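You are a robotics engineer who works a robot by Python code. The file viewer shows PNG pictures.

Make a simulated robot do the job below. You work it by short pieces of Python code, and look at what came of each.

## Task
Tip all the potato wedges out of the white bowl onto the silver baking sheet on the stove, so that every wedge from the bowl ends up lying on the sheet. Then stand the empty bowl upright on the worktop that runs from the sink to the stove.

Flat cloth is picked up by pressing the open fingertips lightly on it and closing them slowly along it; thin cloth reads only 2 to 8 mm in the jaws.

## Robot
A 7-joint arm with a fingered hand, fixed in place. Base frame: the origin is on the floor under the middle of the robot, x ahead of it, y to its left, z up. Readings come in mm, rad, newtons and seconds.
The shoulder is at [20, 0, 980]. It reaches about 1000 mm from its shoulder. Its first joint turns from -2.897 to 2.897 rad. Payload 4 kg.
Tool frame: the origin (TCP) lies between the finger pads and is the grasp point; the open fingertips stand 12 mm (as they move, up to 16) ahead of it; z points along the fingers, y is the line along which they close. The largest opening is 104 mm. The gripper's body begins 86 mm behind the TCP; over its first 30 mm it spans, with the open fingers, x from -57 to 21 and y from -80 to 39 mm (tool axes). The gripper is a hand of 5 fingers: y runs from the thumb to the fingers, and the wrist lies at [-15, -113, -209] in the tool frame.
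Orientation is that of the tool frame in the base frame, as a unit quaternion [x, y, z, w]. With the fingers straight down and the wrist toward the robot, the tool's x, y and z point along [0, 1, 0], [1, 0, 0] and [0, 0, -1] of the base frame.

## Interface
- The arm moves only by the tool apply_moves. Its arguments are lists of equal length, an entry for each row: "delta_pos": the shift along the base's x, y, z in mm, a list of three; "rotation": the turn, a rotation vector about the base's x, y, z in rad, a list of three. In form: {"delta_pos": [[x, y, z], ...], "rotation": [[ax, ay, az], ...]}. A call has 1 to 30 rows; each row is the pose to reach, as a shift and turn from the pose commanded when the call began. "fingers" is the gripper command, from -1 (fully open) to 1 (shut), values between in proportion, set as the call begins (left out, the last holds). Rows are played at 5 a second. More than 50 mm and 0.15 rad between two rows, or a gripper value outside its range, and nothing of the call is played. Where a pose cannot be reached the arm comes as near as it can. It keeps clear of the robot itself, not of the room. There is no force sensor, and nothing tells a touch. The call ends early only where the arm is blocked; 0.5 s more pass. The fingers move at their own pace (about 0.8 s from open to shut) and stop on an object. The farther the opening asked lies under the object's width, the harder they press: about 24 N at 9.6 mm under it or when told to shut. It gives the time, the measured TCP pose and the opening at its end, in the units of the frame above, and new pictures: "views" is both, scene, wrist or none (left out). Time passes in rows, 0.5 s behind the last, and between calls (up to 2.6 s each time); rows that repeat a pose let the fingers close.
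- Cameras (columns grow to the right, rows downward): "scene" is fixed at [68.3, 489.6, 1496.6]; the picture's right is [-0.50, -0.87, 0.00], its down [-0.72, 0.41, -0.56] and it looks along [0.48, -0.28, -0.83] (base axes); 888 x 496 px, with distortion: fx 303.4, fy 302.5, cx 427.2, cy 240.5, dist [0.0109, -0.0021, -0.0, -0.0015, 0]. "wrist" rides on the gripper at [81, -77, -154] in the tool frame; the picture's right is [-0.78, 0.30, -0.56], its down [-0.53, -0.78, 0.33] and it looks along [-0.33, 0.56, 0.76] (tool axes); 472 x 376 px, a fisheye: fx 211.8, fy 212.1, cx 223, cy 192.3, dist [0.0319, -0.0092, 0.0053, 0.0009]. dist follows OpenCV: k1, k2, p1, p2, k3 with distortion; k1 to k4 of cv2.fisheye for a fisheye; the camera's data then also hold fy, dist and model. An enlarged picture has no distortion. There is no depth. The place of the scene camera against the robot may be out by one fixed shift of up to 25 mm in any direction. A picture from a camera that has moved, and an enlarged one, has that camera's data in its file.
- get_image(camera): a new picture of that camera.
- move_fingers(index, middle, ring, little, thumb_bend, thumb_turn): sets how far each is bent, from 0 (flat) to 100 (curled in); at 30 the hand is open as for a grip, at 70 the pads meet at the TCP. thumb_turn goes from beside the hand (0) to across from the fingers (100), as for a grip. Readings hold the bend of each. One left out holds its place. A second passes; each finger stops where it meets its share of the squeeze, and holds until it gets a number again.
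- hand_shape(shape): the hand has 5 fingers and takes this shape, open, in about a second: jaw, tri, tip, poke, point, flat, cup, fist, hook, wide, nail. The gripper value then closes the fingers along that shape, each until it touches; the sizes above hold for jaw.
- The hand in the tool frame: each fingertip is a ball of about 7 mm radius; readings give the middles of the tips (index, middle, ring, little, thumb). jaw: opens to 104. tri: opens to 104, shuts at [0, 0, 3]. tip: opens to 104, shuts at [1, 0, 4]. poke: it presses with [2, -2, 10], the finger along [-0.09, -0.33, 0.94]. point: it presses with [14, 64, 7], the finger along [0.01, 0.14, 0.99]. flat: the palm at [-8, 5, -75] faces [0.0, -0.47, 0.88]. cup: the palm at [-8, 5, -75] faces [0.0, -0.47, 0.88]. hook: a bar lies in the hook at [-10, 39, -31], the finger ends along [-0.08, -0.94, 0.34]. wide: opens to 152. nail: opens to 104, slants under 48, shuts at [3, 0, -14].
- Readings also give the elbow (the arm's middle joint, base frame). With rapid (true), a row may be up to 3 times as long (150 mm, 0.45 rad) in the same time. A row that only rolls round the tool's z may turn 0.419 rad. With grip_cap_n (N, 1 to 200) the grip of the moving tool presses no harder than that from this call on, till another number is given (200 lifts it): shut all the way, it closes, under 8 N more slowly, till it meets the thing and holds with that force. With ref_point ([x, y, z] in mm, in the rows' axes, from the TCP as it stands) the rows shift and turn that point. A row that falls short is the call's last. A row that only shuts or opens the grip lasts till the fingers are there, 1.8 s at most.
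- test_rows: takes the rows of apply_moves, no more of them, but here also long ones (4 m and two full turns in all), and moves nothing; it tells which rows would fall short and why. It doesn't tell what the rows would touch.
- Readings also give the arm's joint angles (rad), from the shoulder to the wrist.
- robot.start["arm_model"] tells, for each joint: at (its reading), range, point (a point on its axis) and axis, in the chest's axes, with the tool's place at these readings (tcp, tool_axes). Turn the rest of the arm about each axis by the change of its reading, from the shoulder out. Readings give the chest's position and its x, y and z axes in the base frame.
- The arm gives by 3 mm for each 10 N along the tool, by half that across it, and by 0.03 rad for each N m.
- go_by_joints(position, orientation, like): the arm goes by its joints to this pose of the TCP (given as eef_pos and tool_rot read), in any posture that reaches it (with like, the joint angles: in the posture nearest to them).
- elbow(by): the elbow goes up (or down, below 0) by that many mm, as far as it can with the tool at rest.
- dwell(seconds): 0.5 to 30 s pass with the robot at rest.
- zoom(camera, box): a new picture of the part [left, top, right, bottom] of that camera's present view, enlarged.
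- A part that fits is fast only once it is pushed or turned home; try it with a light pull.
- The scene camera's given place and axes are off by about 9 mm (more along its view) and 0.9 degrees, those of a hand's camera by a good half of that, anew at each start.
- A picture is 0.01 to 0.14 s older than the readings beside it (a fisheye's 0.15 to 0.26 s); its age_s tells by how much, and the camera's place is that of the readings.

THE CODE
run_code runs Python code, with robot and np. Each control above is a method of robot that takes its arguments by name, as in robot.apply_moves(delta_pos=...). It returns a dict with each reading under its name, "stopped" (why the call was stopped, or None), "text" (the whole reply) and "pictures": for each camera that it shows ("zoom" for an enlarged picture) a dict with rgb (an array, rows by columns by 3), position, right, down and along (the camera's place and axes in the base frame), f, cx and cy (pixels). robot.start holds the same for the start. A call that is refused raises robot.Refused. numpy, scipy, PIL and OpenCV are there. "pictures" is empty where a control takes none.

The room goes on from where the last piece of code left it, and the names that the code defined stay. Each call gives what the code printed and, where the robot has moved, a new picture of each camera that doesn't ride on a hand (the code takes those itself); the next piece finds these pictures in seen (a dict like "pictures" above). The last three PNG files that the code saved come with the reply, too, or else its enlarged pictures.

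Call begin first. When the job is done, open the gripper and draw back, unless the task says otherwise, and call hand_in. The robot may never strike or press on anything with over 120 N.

Request:
begin()

```text
The code runs in /workdir/runs/start0.
time_s: 0.0
eef_pos: [241.0, 258.5, 1290.2]
tool_rot: [0.707, 0.707, 0.0, -0.001]
finger_gap: 103.7
shape: jaw
bend: [30.0, 30.0, 30.0, 30.0, 30.0, 97.0]
fingertips: [[6.9, 57.8, 3.0], [-11.6, 59.6, 3.5], [-27.9, 59.5, 0.9], [-42.9, 56.9, -19.5], [0.4, -58.0, 1.7]]
joint angles: [0.656, -0.663, 0.764, 1.391, 0.353, 1.567, 0.269]
elbow: [-165.3, 144.1, 1280.5]
chest position: [-1.1, -0.4, 979.5]
chest axes: [[1.0, 0.0, 0.0], [0.0, 1.0, 0.0], [0.0, 0.0, 1.0]]
at 0 s; pictures: scene
```

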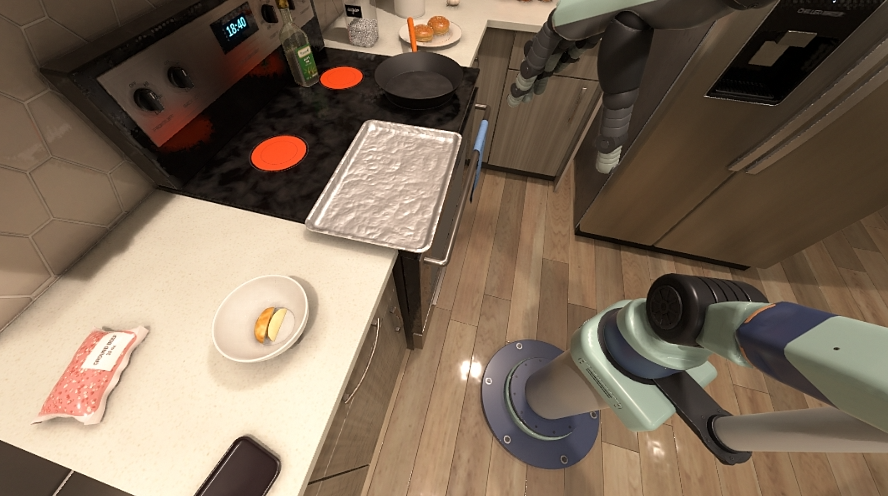

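```python
from PIL import Image
import json
s=robot.start
print({k:(v if k not in('pictures',) else None) for k,v in s.items()})
for k,p in s['pictures'].items():
    print(k,{a:b for a,b in p.items() if a!='rgb'})
z=robot.zoom(camera='scene',box=[190,250,340,380])
Image.fromarray(z['pictures']['zoom']['rgb']).save('a.png')
print({a:b for a,b in z['pictures']['zoom'].items() if a!='rgb'}, z['pictures']['zoom']['rgb'].shape)
z2=robot.zoom(camera='scene',box=[280,90,510,280])
Image.fromarray(z2['pictures']['zoom']['rgb']).save('b.png')
w=robot.get_image(camera='wrist')
Image.fromarray(w['pictures']['wrist']['rgb']).save('c.png')
print({a:b for a,b in w['pictures']['wrist'].items() if a!='rgb'})
```

```text
{'stopped': None, 'text': 'time_s: 0.0\neef_pos: [241.0, 258.5, 1290.2]\ntool_rot: [0.707, 0.707, 0.0, -0.001]\nfinger_gap: 103.7\nshape: jaw\nbend: [30.0, 30.0, 30.0, 30.0, 30.0, 97.0]\nfingertips: [[6.9, 57.8, 3.0], [-11.6, 59.6, 3.5], [-27.9, 59.5, 0.9], [-42.9, 56.9, -19.5], [0.4, -58.0, 1.7]]\njoint angles: [0.656, -0.663, 0.764, 1.391, 0.353, 1.567, 0.269]\nelbow: [-165.3, 144.1, 1280.5]\nchest position: [-1.1, -0.4, 979.5]\nchest axes: [[1.0, 0.0, 0.0], [0.0, 1.0, 0.0], [0.0, 0.0, 1.0]]', 'time_s': 0.0, 'eef_pos': [241.0, 258.5, 1290.2], 'tool_rot': [0.707, 0.707, 0.0, -0.001], 'finger_gap': 103.7, 'shape': 'jaw', 'bend': [30.0, 30.0, 30.0, 30.0, 30.0, 97.0], 'fingertips': [[6.9, 57.8, 3.0], [-11.6, 59.6, 3.5], [-27.9, 59.5, 0.9], [-42.9, 56.9, -19.5], [0.4, -58.0, 1.7]], 'joint angles': [0.656, -0.663, 0.764, 1.391, 0.353, 1.567, 0.269], 'elbow': [-165.3, 144.1, 1280.5], 'chest position': [-1.1, -0.4, 979.5], 'chest axes': [[1.0, 0.0, 0.0], [0.0, 1.0, 0.0], [0.0, 0.0, 1.0]], 'pictures': None, 'arm_model': {'at': [0.65607, -0.66288, 0.76411, 1.39103, 0.35221, 1.568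, 0.26791], 'range': [[-2.86234, 2.86234], [-1.46608, 2.05949], [-2.56563, 2.56563], [0.03491, 2.6529], [-2.86234, 2.86234], [-2.00713, 2.00713], [-3.00197, 3.00197]], 'point': [[20.0, 0.0, -190.0], [20.0, 0.0, 0.0], [-35.6, 42.8, 89.9], [-165.3, 142.7, 299.5], [-71.4, 174.9, 369.8], [128.0, 243.3, 519.2], [170.1, 243.3, 463.3]], 'axis': [[0.0, 0.0, -1.0], [0.6101, 0.7923, 0.0], [-0.4876, 0.3754, 0.7883], [0.0083, 0.9048, -0.4257], [0.7718, 0.2649, 0.5781], [-0.2115, 0.9643, -0.1594], [0.6019, 0.0, -0.7986]], 'slides': [False, False, False, False, False, False, False], 'tcp': [241.5, 258.3, 310.0], 'tool_axes': [[-0.0001, 1.0, -0.0001], [1.0, 0.0001, 0.0001], [0.0001, -0.0001, -1.0]]}}
scene {'position': array([  68.3,  489.6, 1496.6]), 'right': array([-0.4964, -0.8681,  0.    ]), 'down': array([-0.7213,  0.4125, -0.5563]), 'along': array([ 0.4829, -0.2762, -0.831 ]), 'f': 303.4, 'cx': 427.2, 'cy': 240.5, 'fy': 302.5, 'dist': array([ 0.0109, -0.0021, -0.    , -0.0015,  0.    ]), 'model': 'radial', 'age_s': 0.034}
wrist {'position': array([ 163.4,  340.8, 1444.2]), 'right': array([ 0.2957, -0.7754,  0.558 ]), 'down': array([-0.776 , -0.5355, -0.3331]), 'along': array([ 0.5571, -0.3346, -0.7601]), 'f': 211.8, 'cx': 223.0, 'cy': 192.3, 'fy': 212.1, 'dist': array([ 0.0319, -0.0092,  0.0053,  0.0009]), 'model': 'fisheye', 'age_s': 0.187}
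{'position': array([  68.3,  489.6, 1496.6]), 'right': array([-0.4964, -0.8681,  0.    ]), 'down': array([-0.7213,  0.4125, -0.5563]), 'along': array([ 0.4829, -0.2762, -0.831 ]), 'f': 1164.4, 'cx': 1061.2, 'cy': -36.5, 'age_s': 0.034} (498, 888, 3)
{'position': array([ 163.4,  340.8, 1444.2]), 'right': array([ 0.2957, -0.7754,  0.558 ]), 'down': array([-0.776 , -0.5355, -0.3331]), 'along': array([ 0.5571, -0.3346, -0.7601]), 'f': 211.8, 'cx': 223.0, 'cy': 192.3, 'fy': 212.1, 'dist': array([ 0.0319, -0.0092,  0.0053,  0.0009]), 'model': 'fisheye', 'age_s': 0.187}
at 0 s; pictures: a.png, b.png, c.png
```

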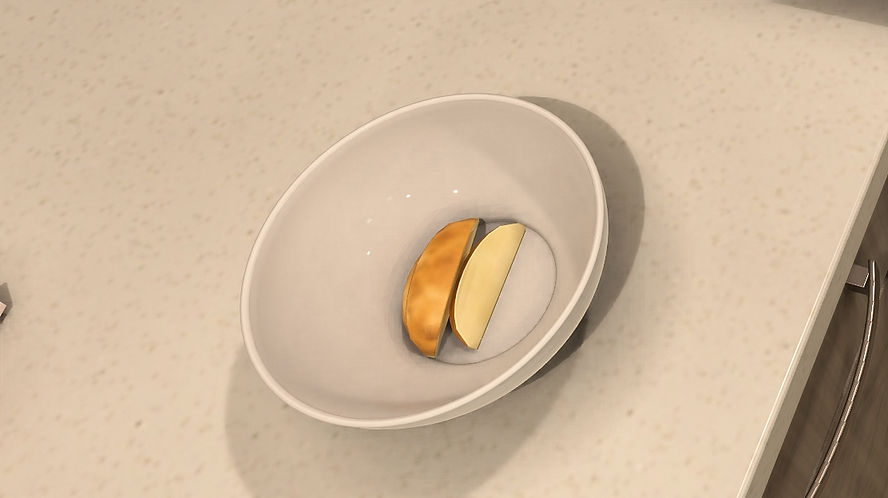

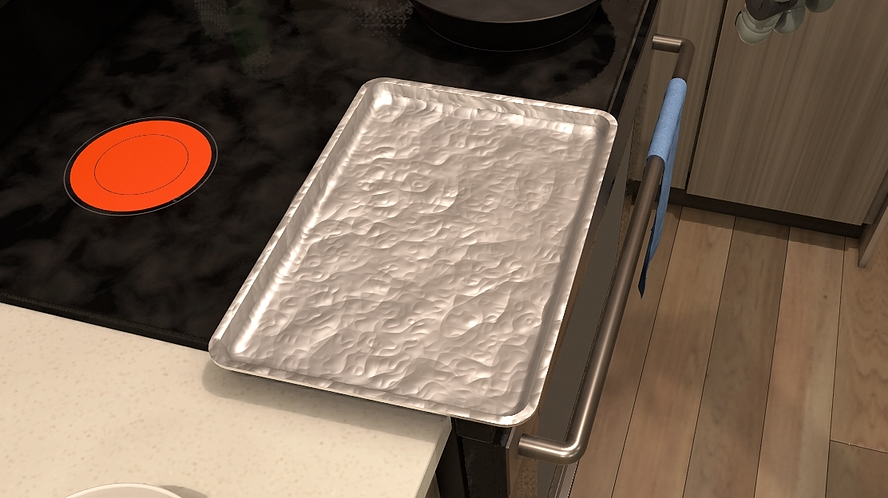

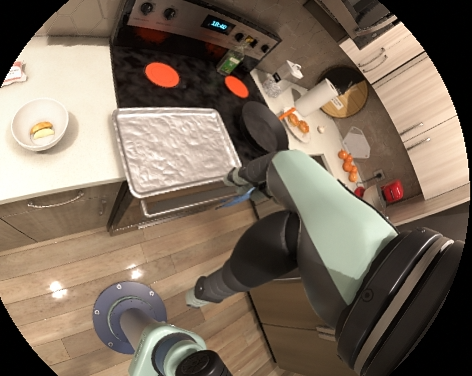

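```python
z=robot.zoom(camera='scene',box=[0,300,330,496])
Image.fromarray(z['pictures']['zoom']['rgb']).save('a.png')
z=robot.zoom(camera='wrist',box=[240,40,440,240])
Image.fromarray(z['pictures']['zoom']['rgb']).save('b.png')
z=robot.zoom(camera='wrist',box=[0,20,200,220])
Image.fromarray(z['pictures']['zoom']['rgb']).save('c.png')
```

```text
at 0 s; pictures: a.png, b.png, c.png
```

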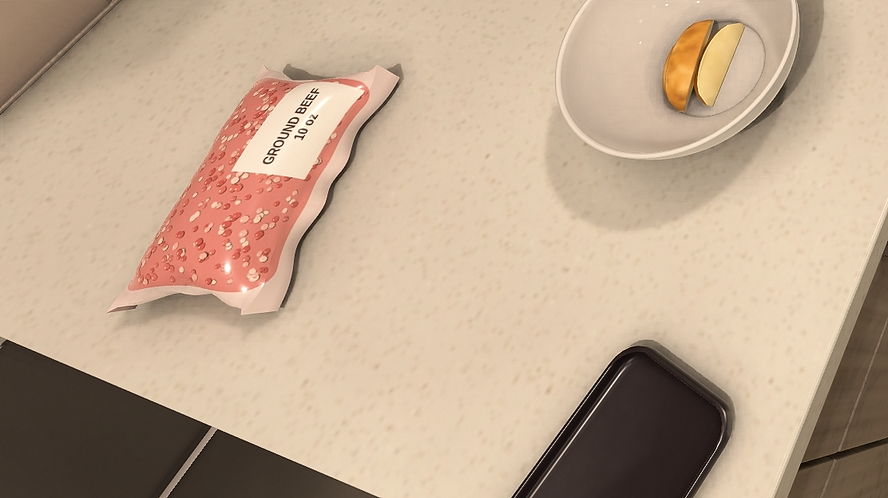

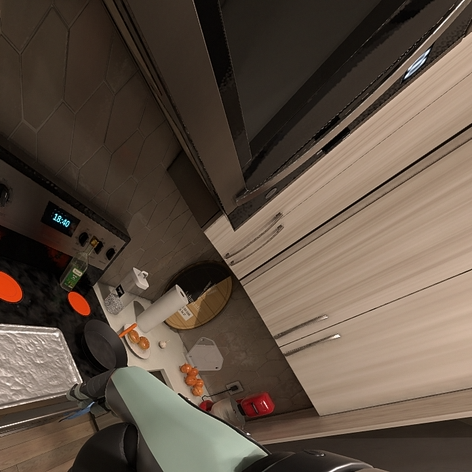

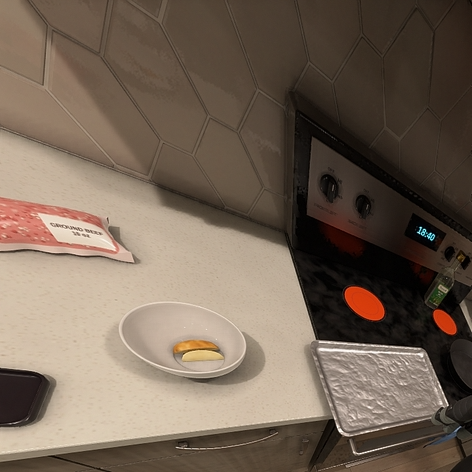

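```python
import cv2
from scipy.spatial.transform import Rotation as Rot
from scipy.optimize import least_squares
def ray(p,u,v):
    fx=p['f'];fy=p.get('fy',fx)
    K=np.array([[fx,0,p['cx']],[0,fy,p['cy']],[0,0,1.]])
    pt=np.array([[[u,v]]],float)
    m=p.get('model')
    if m=='fisheye':
        x=(u-p['cx'])/fx;y=(v-p['cy'])/fy
        td=np.hypot(x,y);t=td;k=p['dist']
        for _ in range(20): t=td/(1+k[0]*t**2+k[1]*t**4+k[2]*t**6+k[3]*t**8)
        d=np.array([x/td*np.sin(t),y/td*np.sin(t),np.cos(t)])
    elif m=='radial':
        q=cv2.undistortPoints(pt,K,np.array(p['dist']))[0,0]; d=np.array([q[0],q[1],1])
    else: d=np.array([(u-p['cx'])/fx,(v-p['cy'])/fy,1])
    d=d[0]*p['right']+d[1]*p['down']+d[2]*p['along']
    return np.array(p['position'],float),d/np.linalg.norm(d)
def proj(p,X):
    X=np.atleast_2d(X)-p['position']
    c=np.stack([X@p['right'],X@p['down'],X@p['along']],1)
    fx=p['f'];fy=p.get('fy',fx);m=p.get('model')
    if m=='fisheye':
        r=np.hypot(c[:,0],c[:,1]);t=np.arctan2(r,c[:,2]);k=p['dist']
        td=t*(1+k[0]*t**2+k[1]*t**4+k[2]*t**6+k[3]*t**8)
        x=c[:,0]/r*td;y=c[:,1]/r*td
    else:
        x=c[:,0]/c[:,2];y=c[:,1]/c[:,2]
        if m=='radial':
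            k1,k2,p1,p2,k3=p['dist'];r2=x*x+y*y;s=1+k1*r2+k2*r2**2+k3*r2**3
            x,y=x*s+2*p1*x*y+p2*(r2+2*x*x),y*s+p1*(r2+2*y*y)+2*p2*x*y
    return np.stack([fx*x+p['cx'],fy*y+p['cy']],1)
def onz(p,u,v,z):
    o,d=ray(p,u,v);return o+d*(z-o[2])/d[2]
def tri(*obs):
    A=np.zeros((3,3));b=np.zeros(3);rs=[ray(*o) for o in obs]
    for o,d in rs:
        M=np.eye(3)-np.outer(d,d);A+=M;b+=M@o
    X=np.linalg.solve(A,b)
    return X,[np.linalg.norm(np.cross(X-o,d)) for o,d in rs]
def save(p,name,scale=1):
    im=Image.fromarray(p['rgb'] if isinstance(p,dict) else p)
    if scale!=1: im=im.resize((int(im.width*scale),int(im.height*scale)),Image.LANCZOS)
    im.save(name)
def Z(cam,box): return robot.zoom(camera=cam,box=box)['pictures']['zoom']
def G(cam): return robot.get_image(camera=cam)['pictures'][cam]
np.set_printoptions(precision=1,suppress=True)
S0=s['pictures']['scene'];W0=w['pictures']['wrist']
sb=Z('scene',[190,250,340,380]); ss=Z('scene',[280,90,510,280])
wb=Z('wrist',[5,90,80,160]); ws=Z('wrist',[100,90,250,220])
save(wb,'a.png');save(ws,'b.png')
print({a:b for a,b in wb.items() if a!='rgb'})
print(tri((S0,396,250),(W0,126,178)))
print(tri((S0,160,190),(W0,109,38)))
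```

```text
{'position': array([ 163.4,  340.8, 1444.2]), 'right': array([ 0.3, -0.8,  0.6]), 'down': array([-0.8, -0.5, -0.3]), 'along': array([ 0.6, -0.3, -0.8]), 'f': 485.2, 'cx': 856.8, 'cy': 480.1, 'age_s': 0.187}
(array([385.2, 380.9, 968.6]), [np.float64(1.2077583074078504), np.float64(1.2077583074076508)])
(array([822.3, 790.1, 951.1]), [np.float64(5.60675227636788), np.float64(5.606752276367608)])
at 0 s; pictures: a.png, b.png
```

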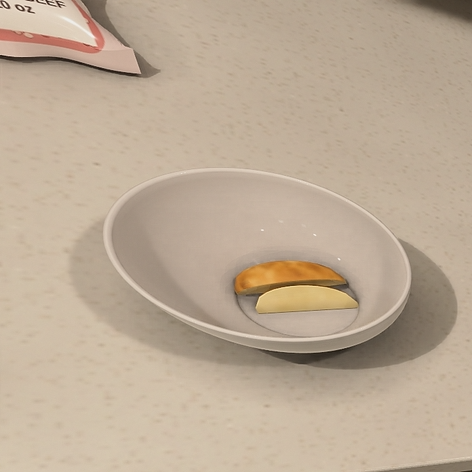

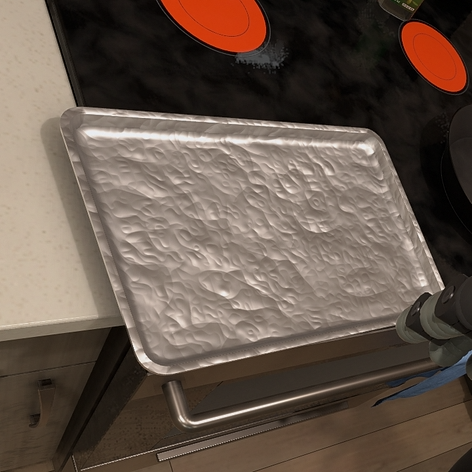

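```python
print(tri((sb,524,226),(wb,359,305)), tri((sb,476,348),(wb,256,312)), tri((sb,479,219),(wb,349,281)), tri((sb,436,357),(wb,238,293)))
rimS=[(470,94),(540,106),(585,150),(606,215),(596,270),(560,330),(500,381),(430,417),(370,428),(300,414),(255,368),(241,305),(256,240),(300,177),(380,120)]
rimW=[(104,232),(115,203),(150,178),(220,167),(290,177),(350,204),(395,241),(411,280),(397,315),(350,338),(300,342),(240,336),(180,316),(130,281)]
def fitrim(obs,x0):
    def res(x):
        r=[]
        for p,pts in obs:
            for u,v in pts:
                X=onz(p,u,v,x[2]); r.append(np.hypot(*(X[:2]-x[:2]))-x[3])
        return r
    o=least_squares(res,x0);return o.x,np.std(o.fun)
print(fitrim([(sb,rimS),(wb,rimW)],[400,650,1000,80]))
for zz in (950,980,1000,1020):
  for p,pts in [(sb,rimS),(wb,rimW)]:
    X=np.array([onz(p,u,v,zz) for u,v in pts]);o=least_squares(lambda x:np.hypot(*(X[:,:2]-x[:2]).T)-x[2],[400,650,80]);print(zz,o.x,np.std(o.fun))
print('sheet',tri((ss,212,360),(ws,63,111)),tri((ss,527,422),(ws,150,372)),tri((ss,370,80),(ws,375,131)))
```

```text
(array([389.1, 616.5, 935.1]), [np.float64(1.5524020475814533), np.float64(1.5524020475815827)]) (array([342. , 653.9, 930.6]), [np.float64(1.883707715966598), np.float64(1.8837077159666153)]) (array([403.1, 634.8, 936.5]), [np.float64(1.6524625041073413), np.float64(1.6524625041073235)]) (array([349. , 672.7, 927.9]), [np.float64(1.4582898303849081), np.float64(1.4582898303849718)])
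(array([370.6, 645.7, 985. ,  76.3]), np.float64(3.396583666277823))
950 [394.7 657.5  83.7] 1.0086490712704275
950 [382.6 667.7  79.7] 1.7026626053290177
980 [376.8 648.3  79.1] 0.9532896271831356
980 [369.3 647.8  74.9] 1.599303887886613
1000 [364.9 642.2  76. ] 0.9163833311249824
1000 [360.4 634.6  71.6] 1.530398076258608
1020 [352.9 636.   73. ] 0.8794770350667364
1020 [351.6 621.4  68.4] 1.4614922646305935
sheet (array([524.5, 521.6, 976.9]), [np.float64(1.3251901570803097), np.float64(1.3251901570802738)]) (array([341.7, 336.3, 995.3]), [np.float64(3.2129709107637456), np.float64(3.212970910763813)]) (array([ 733.6,  283. , 1023.3]), [np.float64(3.446920816944058), np.float64(3.44692081694408)])
at 0 s; pictures: none, as the robot has not moved
```

```python
for n,(u,v) in dict(cf0=(396,250),cf1=(300,495),back0=(160,190),back1=(0,333),sink0=(0,441),sink1=(130,495),phone=(247,437),beef=(90,375),
   sh1=(307,224),sh2=(428,252),sh3=(462,134),sh4=(368,120),pan=(418,75),burner=(278,153)).items():
    print(n,onz(S0,u,v,920),onz(S0,u,v,960))
import inspect
print([m for m in dir(robot) if not m.startswith('_')])
```

```text
cf0 [415.8 371.3 920. ] [391.6 379.5 960. ]
cf1 [107.1 679.9 920. ] [104.4 666.7 960. ]
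back0 [875.4 810.8 920. ] [819.4 788.5 960. ]
back1 [ 618.  1094.1  920. ] [ 579.9 1052.2  960. ]
sink0 [ 405.7 1064.6  920. ] [ 382.3 1024.7  960. ]
sink1 [230.2 891.9 920. ] [219. 864. 960.]
phone [218.7 731.8 920. ] [208.2 715.  960. ]
beef [449.  947.7 920. ] [422.6 915.9 960. ]
sh1 [585.4 521.4 920. ] [549.5 519.2 960. ]
sh2 [375.6 311.8 920. ] [354.3 324.1 960. ]
sh3 [685.   16.9 920. ] [642.3  49.7 960. ]
sh4 [886.8 233.1 920. ] [830.1 250.8 960. ]
pan [1042.1  -29.9  920. ] [974.6   6.2 960. ]
burner [870.5 515.  920. ] [814.8 513.2 960. ]
['Refused', 'start']
at 0 s; pictures: none, as the robot has not moved
```

```python
A=np.array([1,1,0])/2**.5; B=np.array([-1,1,0])/2**.5; UP=np.array([0,0,1.])
def K(a,b,z): return a*A+b*B+z*UP
def toK(X): X=np.asarray(X); return np.stack([X@A,X@B,X@UP],-1)
cmd={'p':np.array(s['eef_pos'],float),'R':Rot.from_quat(s['tool_rot'])}
last={'r':s}
def rows_to(p,R,step=35,astep=0.11,p0=None,R0=None):
    p0=cmd['p'] if p0 is None else p0; R0=cmd['R'] if R0 is None else R0
    rv=(R*R0.inv()).as_rotvec();d=np.asarray(p,float)-p0
    n=max(1,int(np.ceil(max(np.linalg.norm(d)/step,np.linalg.norm(rv)/astep))))
    return [(p0+d*i/n,Rot.from_rotvec(rv*i/n)*R0) for i in range(1,n+1)]
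def rel(poses):
    return dict(delta_pos=[(p-cmd['p']).tolist() for p,R in poses],rotation=[(R*cmd['R'].inv()).as_rotvec().tolist() for p,R in poses])
def show(r):
    e=np.array(r['eef_pos']);Rm=Rot.from_quat(r['tool_rot'])
    print('t',r['time_s'],'pos',e,'K',toK(e),'err',e-cmd['p'],'angerr %.3f'%(Rm*cmd['R'].inv()).magnitude(),'gap',r['finger_gap'],'stopped',r['stopped'])
    print('   q',r['joint angles'],'elbowK',toK(r['elbow']),'bend',r['bend'])
def play(poses,quiet=False,**kw):
    for i in range(0,len(poses),30):
        ch=poses[i:i+30]
        r=robot.apply_moves(**rel(ch),**kw); last['r']=r
        cmd['p'],cmd['R']=ch[-1]
        if r['stopped']:
            print('STOPPED',r['text']); cmd['p']=np.array(r['eef_pos'],float);cmd['R']=Rot.from_quat(r['tool_rot']);break
    if not quiet: show(r)
    return r
def go(p,R=None,step=35,astep=0.11,**kw):
    return play(rows_to(p,cmd['R'] if R is None else R,step,astep),**kw)
def test(poses):
    r=robot.test_rows(**rel(poses));print(r['text']);return r
Rdown=Rot.from_matrix(np.array([[0,1,0],[1,0,0],[0,0,-1.]]).T)
def Rz(d): return Rot.from_rotvec(UP*np.radians(d))
R1=Rz(80)*Rdown
P1=K(640,130,1200)
t=test([(P1,R1)])
```

```text
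every row is in reach
fingertips at the last pose, as now bent (base frame): [[365.0, 602.0, 1197.0], [382.0, 601.0, 1196.0], [399.0, 598.0, 1200.0], [413.0, 593.0, 1219.0], [351.0, 486.0, 1198.0]]
at 0 s; pictures: scene
```

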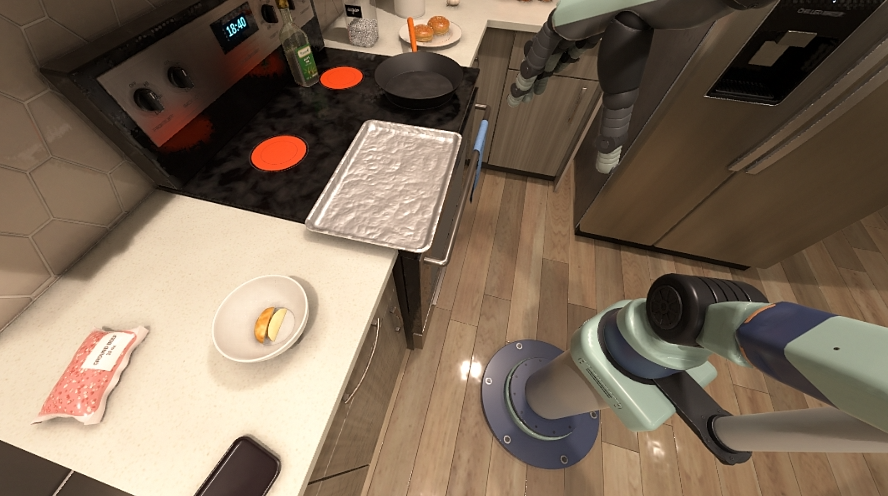

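```python
r=go(P1,R1)
W1=G('wrist');save(W1,'a.png',2)
print(proj(W1,[372,646,985]))
```

```text
t 3.3 pos [ 361.   544.8 1198.6] K [ 640.5  130.  1198.6] err [ 0.4  0.3 -1.4] angerr 0.003 gap 103.8 stopped None
   q [1.784, -0.614, 2.149, 0.84, 0.965, 1.4, -0.723] elbowK [ 197.6  102.6 1290.5] bend [30.0, 30.0, 30.0, 30.0, 30.0, 97.0]
[[173.9 205.2]]
at 3 s; pictures: scene, a.png
```

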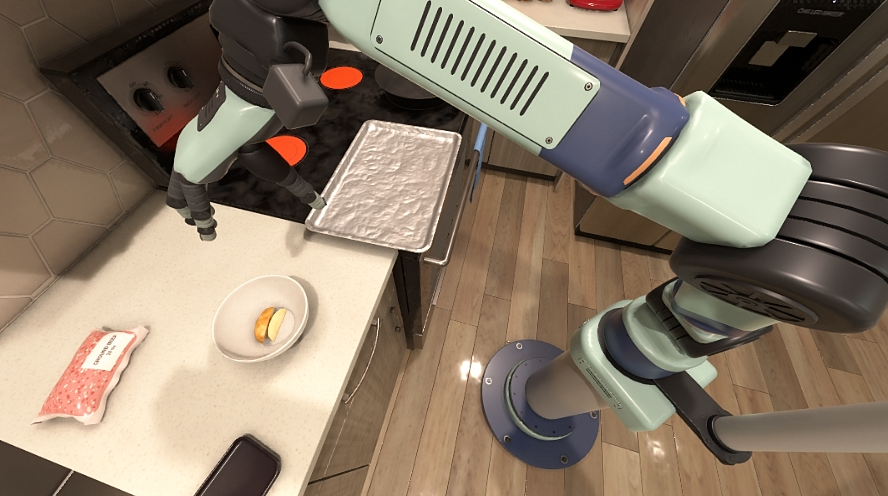

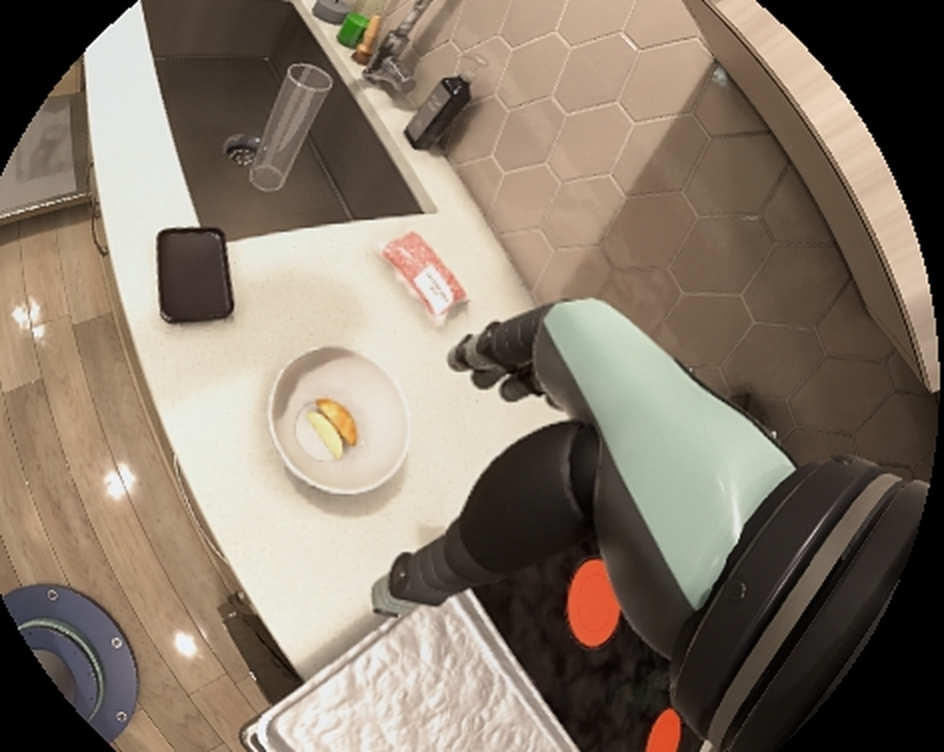

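```python
wb1=Z('wrist',[125,165,215,255]);save(wb1,'a.png',2)
ws1=Z('wrist',[110,256,280,376]);save(ws1,'c.png',2)
P2=K(590,60,1120);R2=Rz(80)*Rdown
test([(P2,R2)])
r=go(P2,R2)
W2=G('wrist')
c=proj(W2,[372,646,965])[0];print(c)
wb2=Z('wrist',[int(c[0]-55),int(c[1]-55),int(c[0]+55),int(c[1]+55)]);save(wb2,'b.png',2)
```

```text
every row is in reach
fingertips at the last pose, as now bent (base frame): [[379.0, 518.0, 1117.0], [396.0, 516.0, 1116.0], [413.0, 513.0, 1120.0], [427.0, 508.0, 1139.0], [365.0, 401.0, 1118.0]]
t 4.7 pos [ 376.7  458.6 1119.8] K [ 590.6   57.9 1119.8] err [ 1.9 -1.  -0.2] angerr 0.004 gap 103.8 stopped None
   q [1.672, -0.445, 2.117, 1.312, 0.908, 1.196, -0.997] elbowK [ 140.1   87.8 1321.3] bend [30.0, 30.0, 30.0, 30.0, 30.0, 97.0]
[191.2 153.1]
at 5 s; pictures: scene, a.png, c.png, b.png
```

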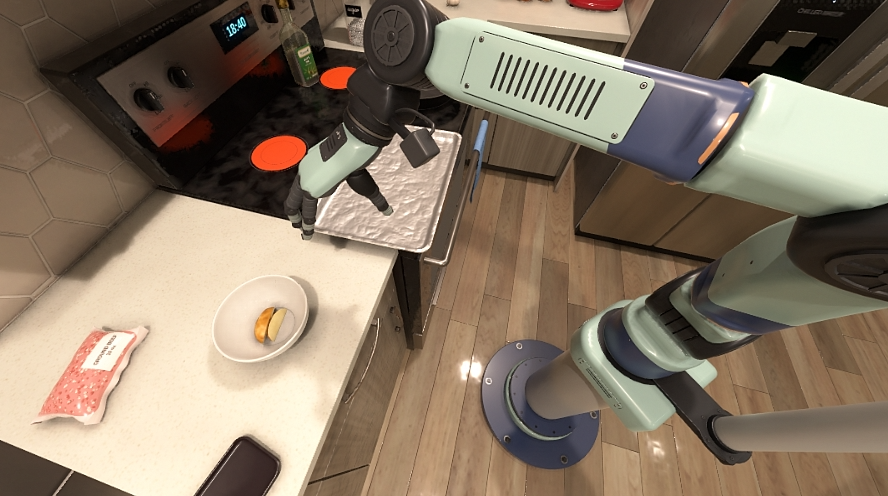

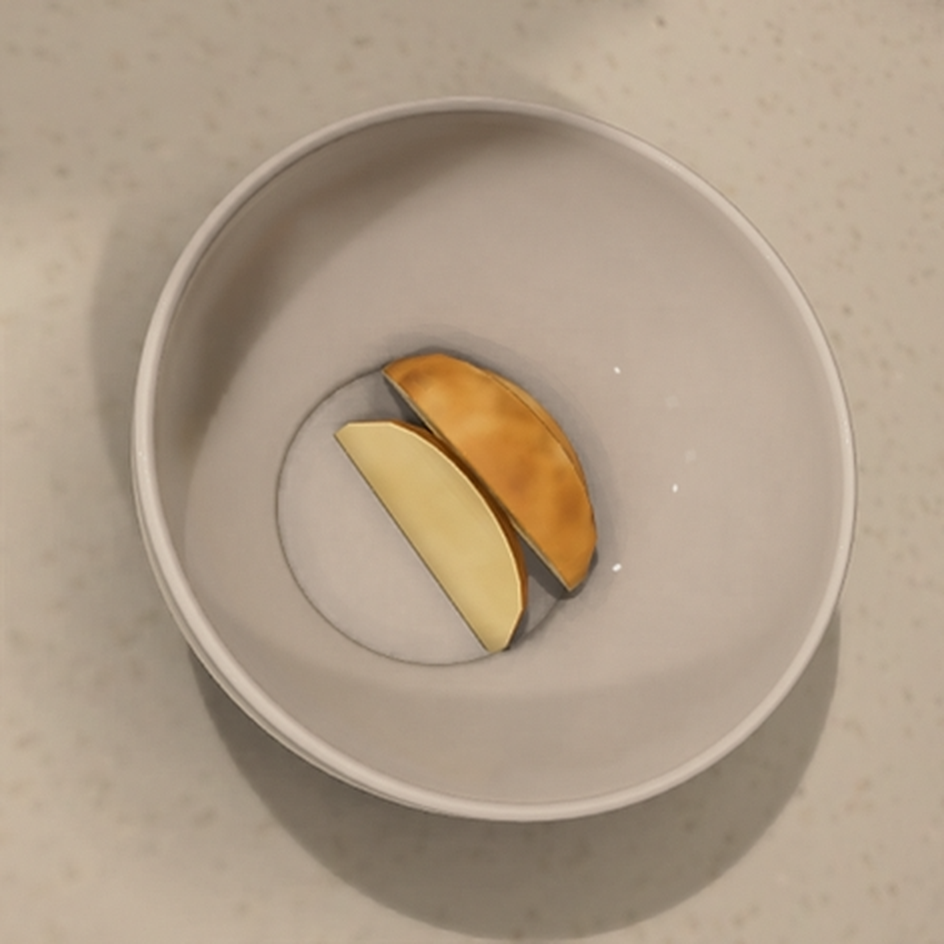

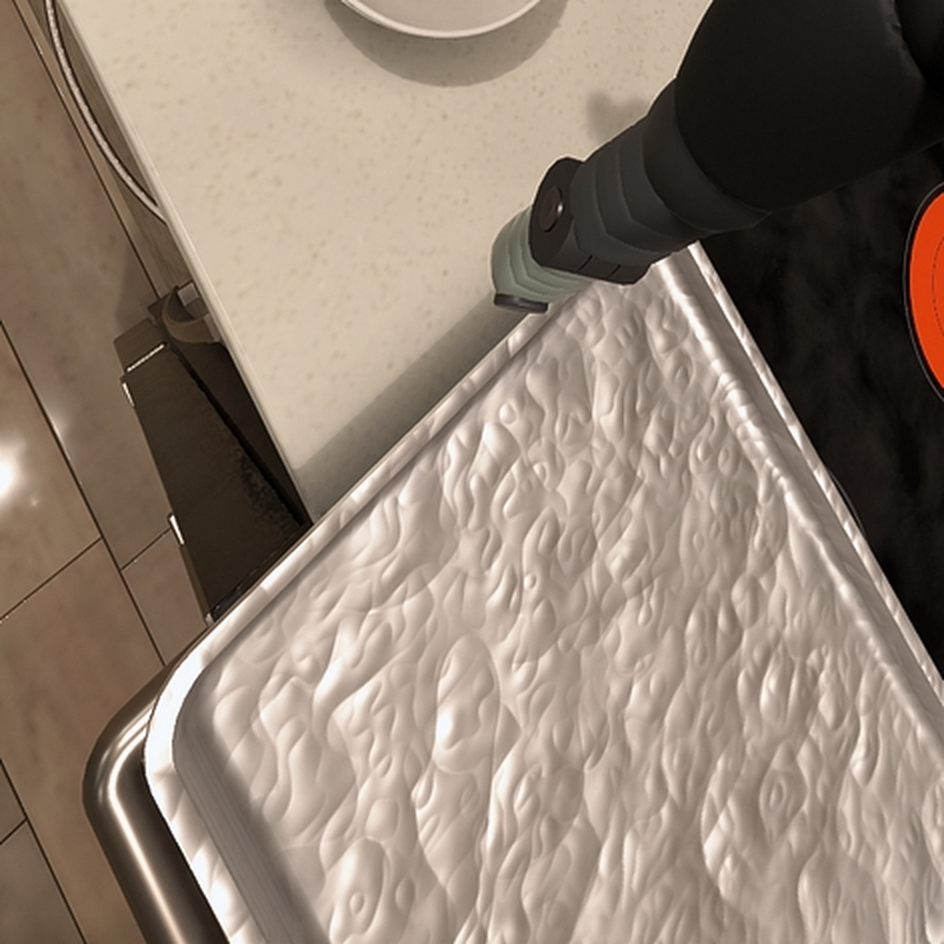

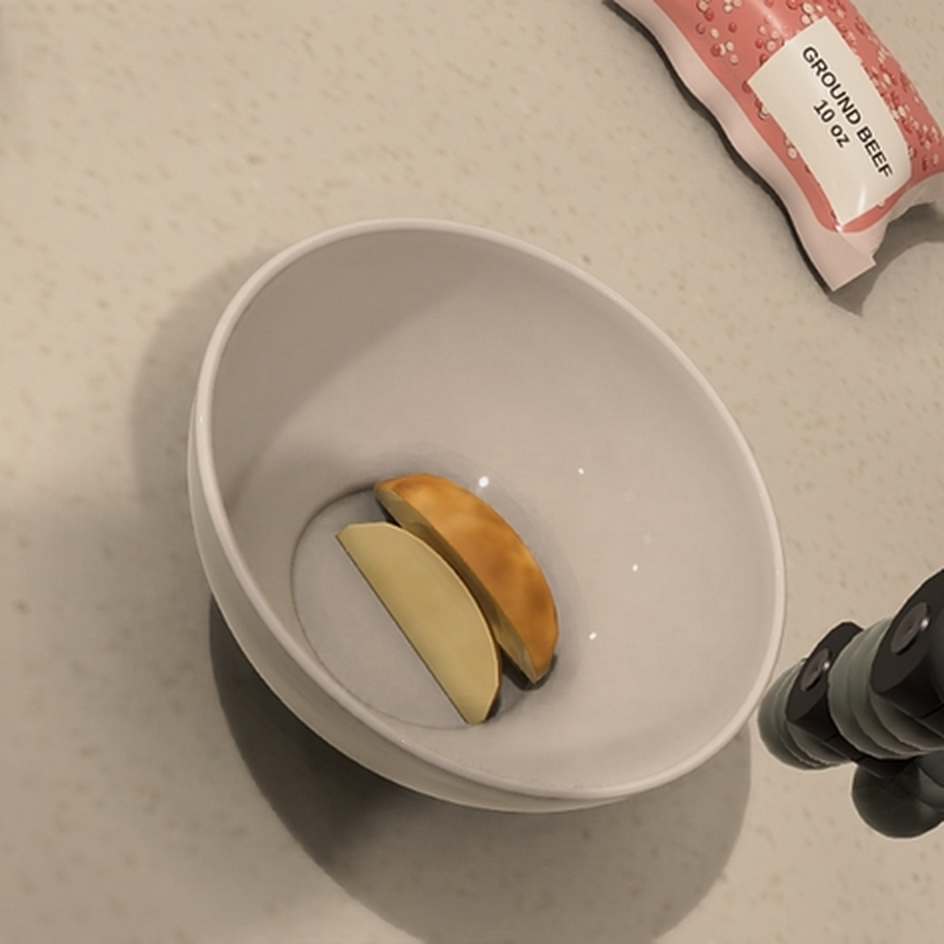

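```python
h=lambda L:[((u+.5)/2-.5,(v+.5)/2-.5) for u,v in L]
rim1=h([(470,103),(560,114),(660,158),(750,228),(820,330),(848,440),(843,540),(815,630),(750,725),(660,787),(540,812),(440,802),(340,765),(250,695),(185,605),(148,510),(145,410),(175,295),(230,210),(320,137)])
rim2=h([(410,225),(480,236),(570,272),(660,338),(730,430),(770,520),(781,600),(768,675),(730,736),(660,780),(580,794),(490,783),(400,743),(320,680),(255,595),(215,505),(203,420),(215,345),(260,280),(330,236)])
print(fitrim([(wb1,rim1),(wb2,rim2)],[400,650,1000,80]))
print(fitrim([(wb1,rim1),(wb2,rim2),(sb,rimS)],[400,650,1000,80]))
fl1=h([(277,510),(290,440),(330,395),(375,370),(295,580),(340,635),(420,664),(480,658),(555,605)])
fl2=h([(292,575),(305,527),(340,498),(370,488),(303,630),(440,728)])
print('floor',fitrim([(wb1,fl1),(wb2,fl2)],[400,650,930,30]))
for a,b in [((335,435),(336,537)),((491,652),(468,722)),((383,371),(376,487)),((570,591),(534,683))]:
    print(tri((wb1,*h([a])[0]),(wb2,*h([b])[0])))
P3=K(720,260,1150);R3=Rz(45)*Rdown
test([(K(640,130,1170),R2),(P3,R3)])
```

```text
(array([372.7, 643. , 975.2,  74.8]), np.float64(0.7916783493711927))
(array([375.4, 646.3, 972.8,  76.7]), np.float64(3.8040496534178563))
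floor (array([371.6, 640.7, 921.3,  34.9]), np.float64(0.5528257481956556))
(array([345.9, 651.1, 916.3]), [np.float64(0.8976160313969116), np.float64(0.8976160313969306)])
(array([392.8, 614.7, 920.3]), [np.float64(1.3180646910991016), np.float64(1.3180646910990625)])
(array([350.1, 667.3, 922. ]), [np.float64(0.8380985814564432), np.float64(0.8380985814564632)])
(array([406.5, 633.7, 921.6]), [np.float64(0.9546218326726222), np.float64(0.9546218326725191)])
every row is in reach
fingertips at the last pose, as now bent (base frame): [[362.0, 738.0, 1147.0], [375.0, 727.0, 1146.0], [387.0, 715.0, 1150.0], [396.0, 703.0, 1169.0], [284.0, 651.0, 1148.0]]
at 5 s; pictures: scene
```

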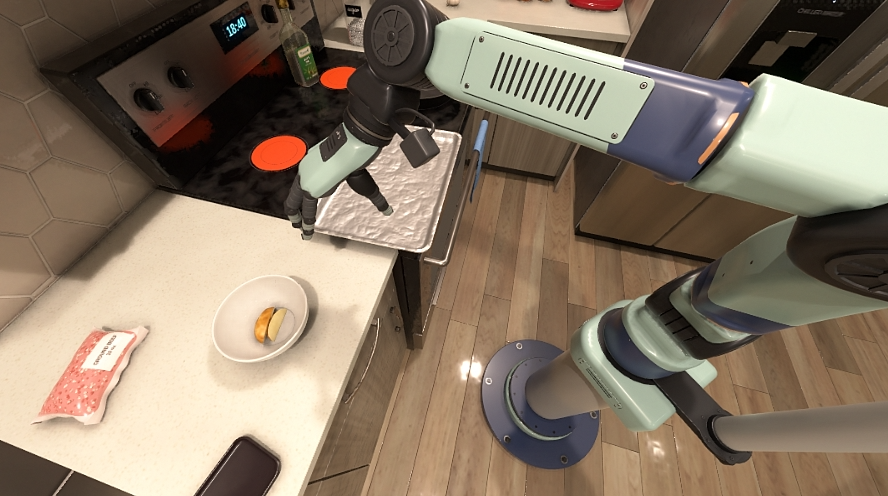

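```python
P3=K(660,310,1100);R3=Rz(45)*Rdown
r=go(P3,R3)
W3=G('wrist');save(W3,'a.png',2)
c=proj(W3,[372,643,955])[0];print(c)
wb3=Z('wrist',[int(c[0]-60),int(c[1]-60),int(c[0]+60),int(c[1]+60)]);save(wb3,'b.png',2)
```

```text
t 6.9 pos [ 248.7  685.7 1098.8] K [ 660.7  309.  1098.8] err [ 1.2 -0.2 -1.2] angerr 0.003 gap 103.8 stopped None
   q [1.391, -0.906, 1.885, 0.812, 0.77, 1.187, 0.178] elbowK [ 184.6  230.6 1213.4] bend [30.0, 30.0, 30.0, 30.0, 30.0, 97.0]
[238.3 249. ]
at 7 s; pictures: scene, a.png, b.png
```

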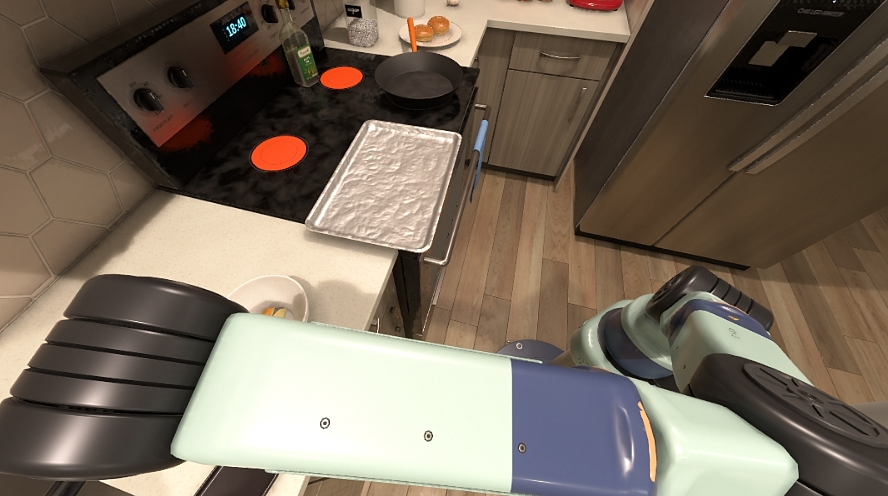

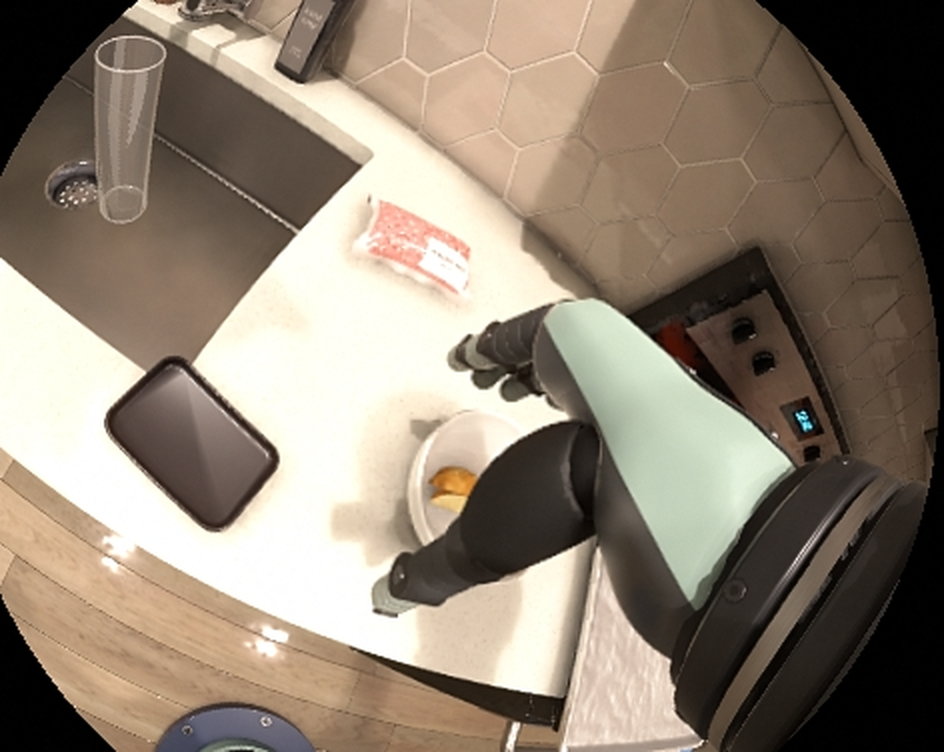

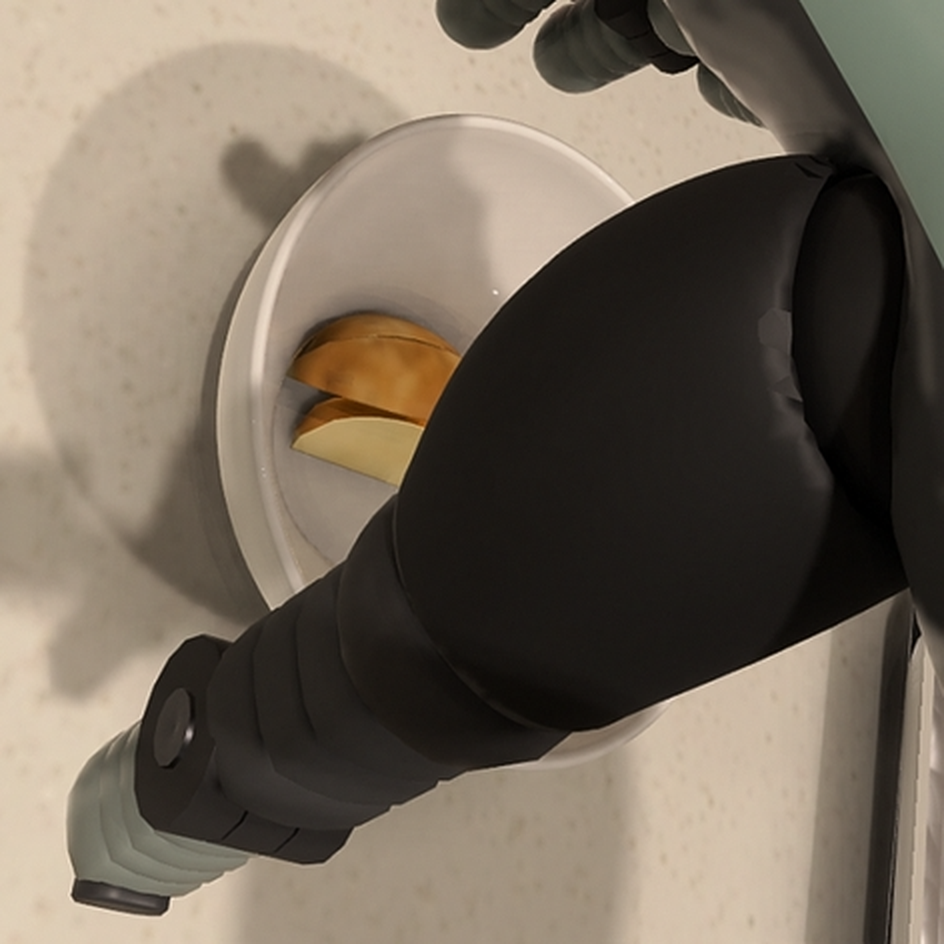

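```python
def Rgrip(az,phi):
    # az: base azimuth (deg) of the tool's y (fingers side); phi: tilt of z from straight down toward that azimuth
    return Rz(az)*Rot.from_rotvec([0,-np.radians(phi),0])*Rdown
np.set_printoptions(precision=2,suppress=True)
print(Rgrip(45,30).as_matrix().T)
np.set_printoptions(precision=1,suppress=True)
P4=K(620,90,1020);R4=Rgrip(55,45)
pth=rows_to(K(650,120,1100),Rgrip(55,30))
pth2=rows_to(P4,R4,p0=pth[-1][0],R0=pth[-1][1])
t=test(pth+pth2)
print({k:v for k,v in t.items() if k not in ('text','pictures')})
```

```text
[[-0.71  0.71  0.  ]
 [ 0.61  0.61  0.5 ]
 [ 0.35  0.35 -0.87]]
every row is in reach
fingertips at the last pose, as now bent (base frame): [[395.0, 541.0, 1059.0], [410.0, 532.0, 1059.0], [422.0, 520.0, 1062.0], [426.0, 499.0, 1074.0], [352.0, 469.0, 977.0]]
{'stopped': None, 'every row is in reach': '', 'fingertips at the last pose, as now bent (base frame)': [[395.0, 541.0, 1059.0], [410.0, 532.0, 1059.0], [422.0, 520.0, 1062.0], [426.0, 499.0, 1074.0], [352.0, 469.0, 977.0]]}
at 7 s; pictures: scene
```

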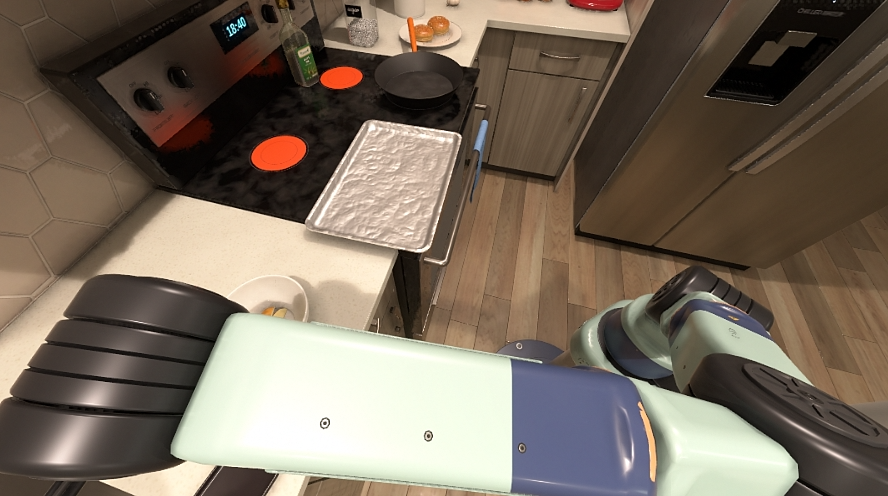

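```python
r=play(pth+pth2)
W4=G('wrist');save(W4,'a.png',2)
c=proj(W4,[372,643,950])[0];print(c)
wb4=Z('wrist',[int(c[0]-65),int(c[1]-65),int(c[0]+65),int(c[1]+65)]);save(wb4,'b.png',2)
```

```text
t 9.7 pos [ 374.4  500.9 1019.2] K [ 618.9   89.4 1019.2] err [-0.4 -1.1 -0.8] angerr 0.007 gap 103.8 stopped None
   q [1.274, -0.576, 1.96, 2.032, 2.768, 0.723, -2.346] elbowK [ 112.2  166.2 1298.7] bend [30.0, 30.0, 30.0, 30.0, 30.0, 97.0]
[130.5 200. ]
at 10 s; pictures: scene, a.png, b.png
```

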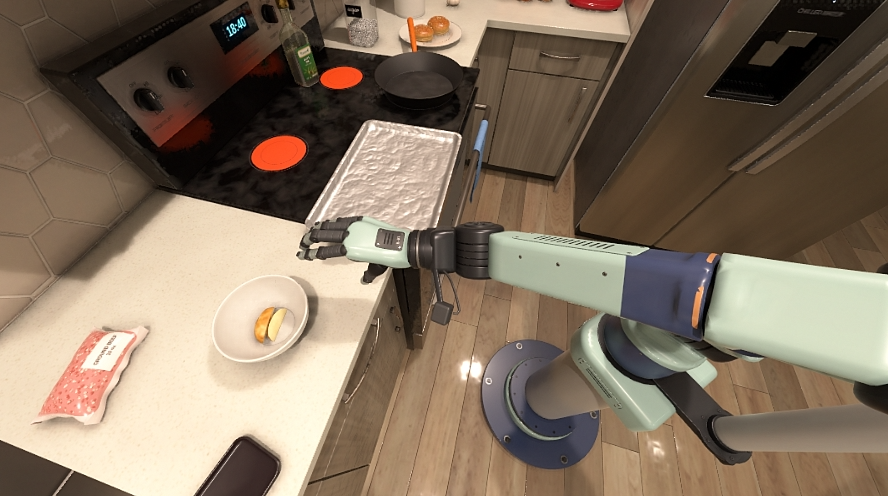

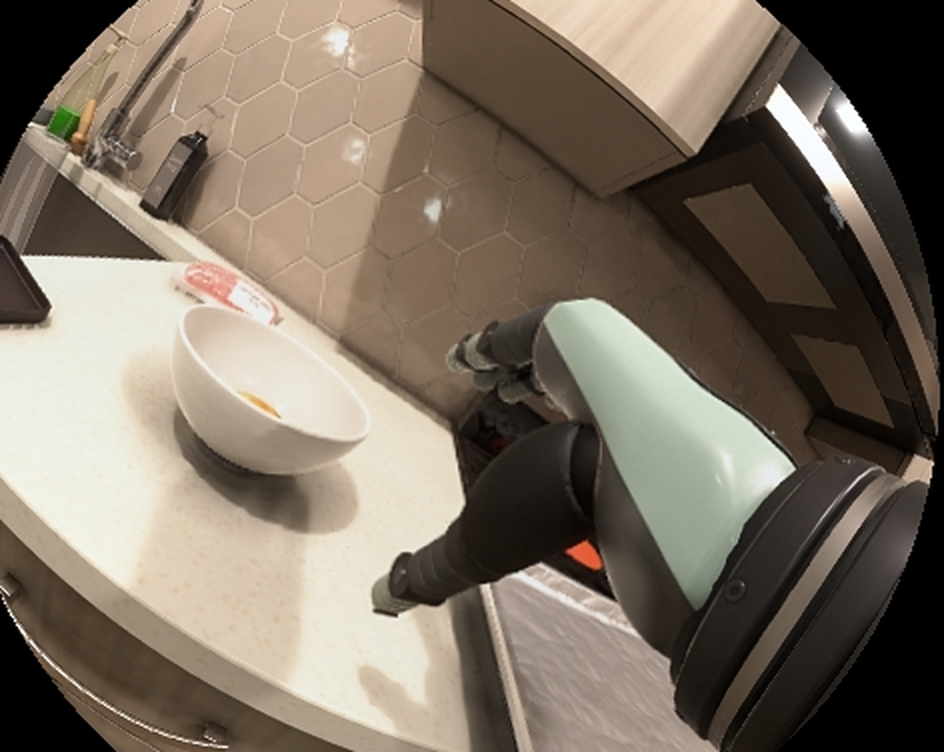

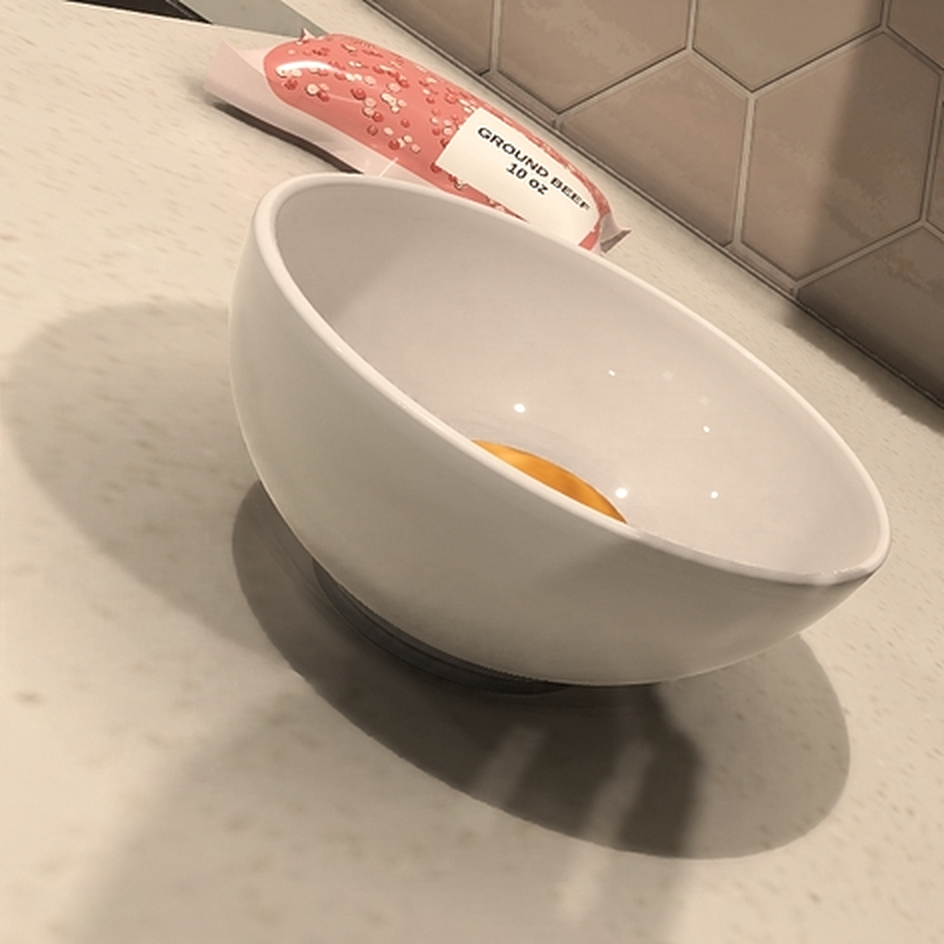

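```python
rim4=h([(330,178),(400,187),(500,217),(600,261),(700,323),(800,411),(860,484),(884,540),(870,569),(820,581),(740,570),(640,538),(540,492),(440,426),(350,356),(290,285),(266,230),(280,190)])
rim3=h([(460,121),(530,131),(600,177),(390,136),(330,183),(280,250),(256,360),(265,470),(292,575),(560,762),(630,735)])
def corr(p,x):
    M=np.array([p['right'],p['down'],p['along']]).T
    M2=M@Rot.from_rotvec(x[:3]).as_matrix()
    q=dict(p);q['right'],q['down'],q['along']=M2.T;q['position']=np.array(p['position'])+M@x[3:6];return q
rims=[(sb,rimS,'s'),(wb,rimW,'w'),(wb1,rim1,'w'),(wb2,rim2,'w'),(wb3,rim3,'w'),(wb4,rim4,'w')]
H=lambda u,v:h([(u,v)])[0]
pts=[[(wb1,H(335,435),'w'),(wb2,H(336,537),'w'),(wb3,H(291,447),'w'),(sb,(476,348),'s'),(wb,(256,312),'w')],
     [(wb1,H(491,652),'w'),(wb2,H(468,722),'w'),(sb,(526,230),'s'),(wb,(359,307),'w')],
     [(wb1,H(383,371),'w'),(wb2,H(376,487),'w'),(wb3,H(286,375),'w'),(sb,(436,357),'s')],
     [(wb1,H(570,591),'w'),(wb2,H(534,683),'w'),(sb,(479,219),'s'),(wb,(349,281),'w')],
     [(W1,H(437,212),'w'),(W3,H(374,155),'w')],
     [(W1,H(349,220),'w'),(W3,H(298,231),'w'),(S0,(73,471),'s')][:0],
     [(wb2,H(834,291),'w'),(wb,(141,75),'w'),(S0,(149,326),'s')][:0],
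    ]
pts=[p for p in pts if p]
def res(x):
    cw,cs,b=x[:6],x[6:12],x[12:16];X=x[16:].reshape(-1,3);r=[]
    for p,L,t in rims:
        q=corr(p,cw if t=='w' else cs)
        for u,v in L:
            o,d=ray(q,u,v);Y=o+d*(b[2]-o[2])/d[2]
            n=Y-b[:3];rr=np.linalg.norm(n);n/=rr;tg=np.cross(UP,n);m=np.cross(tg,d);m/=np.linalg.norm(m)
            r.append((rr-b[3])*abs(m@n)/0.7)
    for Xi,obs in zip(X,pts):
        for p,(u,v),t in obs:
            q=corr(p,cw if t=='w' else cs);o,d=ray(q,u,v);r+=list(np.cross(Xi-o,d)/0.5)
    r+=list(cw[:3]/0.006)+list(cw[3:]/3.5)+list(cs[:3]/0.01)+list(cs[3:]/14)
    return np.array(r)
x0=np.r_[np.zeros(12),372,643,975,75,np.concatenate([tri(*[(p,*uv) for p,uv,t in o])[0] for o in pts])]
o=least_squares(res,x0,x_scale=np.r_[[.01]*3,[5]*3,[.01]*3,[5]*3,np.ones(len(x0)-12)*5])
x=o.x;CW,CS,BW=x[:6],x[6:12],x[12:16]
print(np.degrees(CW[:3]),CW[3:],np.degrees(CS[:3]),CS[3:],BW,toK(BW[:3]),x[16:].reshape(-1,3),np.std(o.fun))
print('sd',np.sqrt(np.diag(np.linalg.inv(o.jac.T@o.jac)))[12:16])
```

```text
[-0.3  0.3  0.2] [ 2.5 -3.3  1.4] [ 0.5  0.1 -0.4] [-14.8   9.3  31.1] [375.3 643.  981.4  74. ] [720.1 189.3 981.4] [[ 349.4  651.9  923.2]
 [ 397.3  617.5  921.3]
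 [ 354.3  669.2  924.6]
 [ 410.2  634.5  927.2]
 [ 442.1 1084.7  915.5]] 1.2228585712482125
sd [0.3 0.3 0.7 0.1]
at 10 s; pictures: none, as the robot has not moved
```

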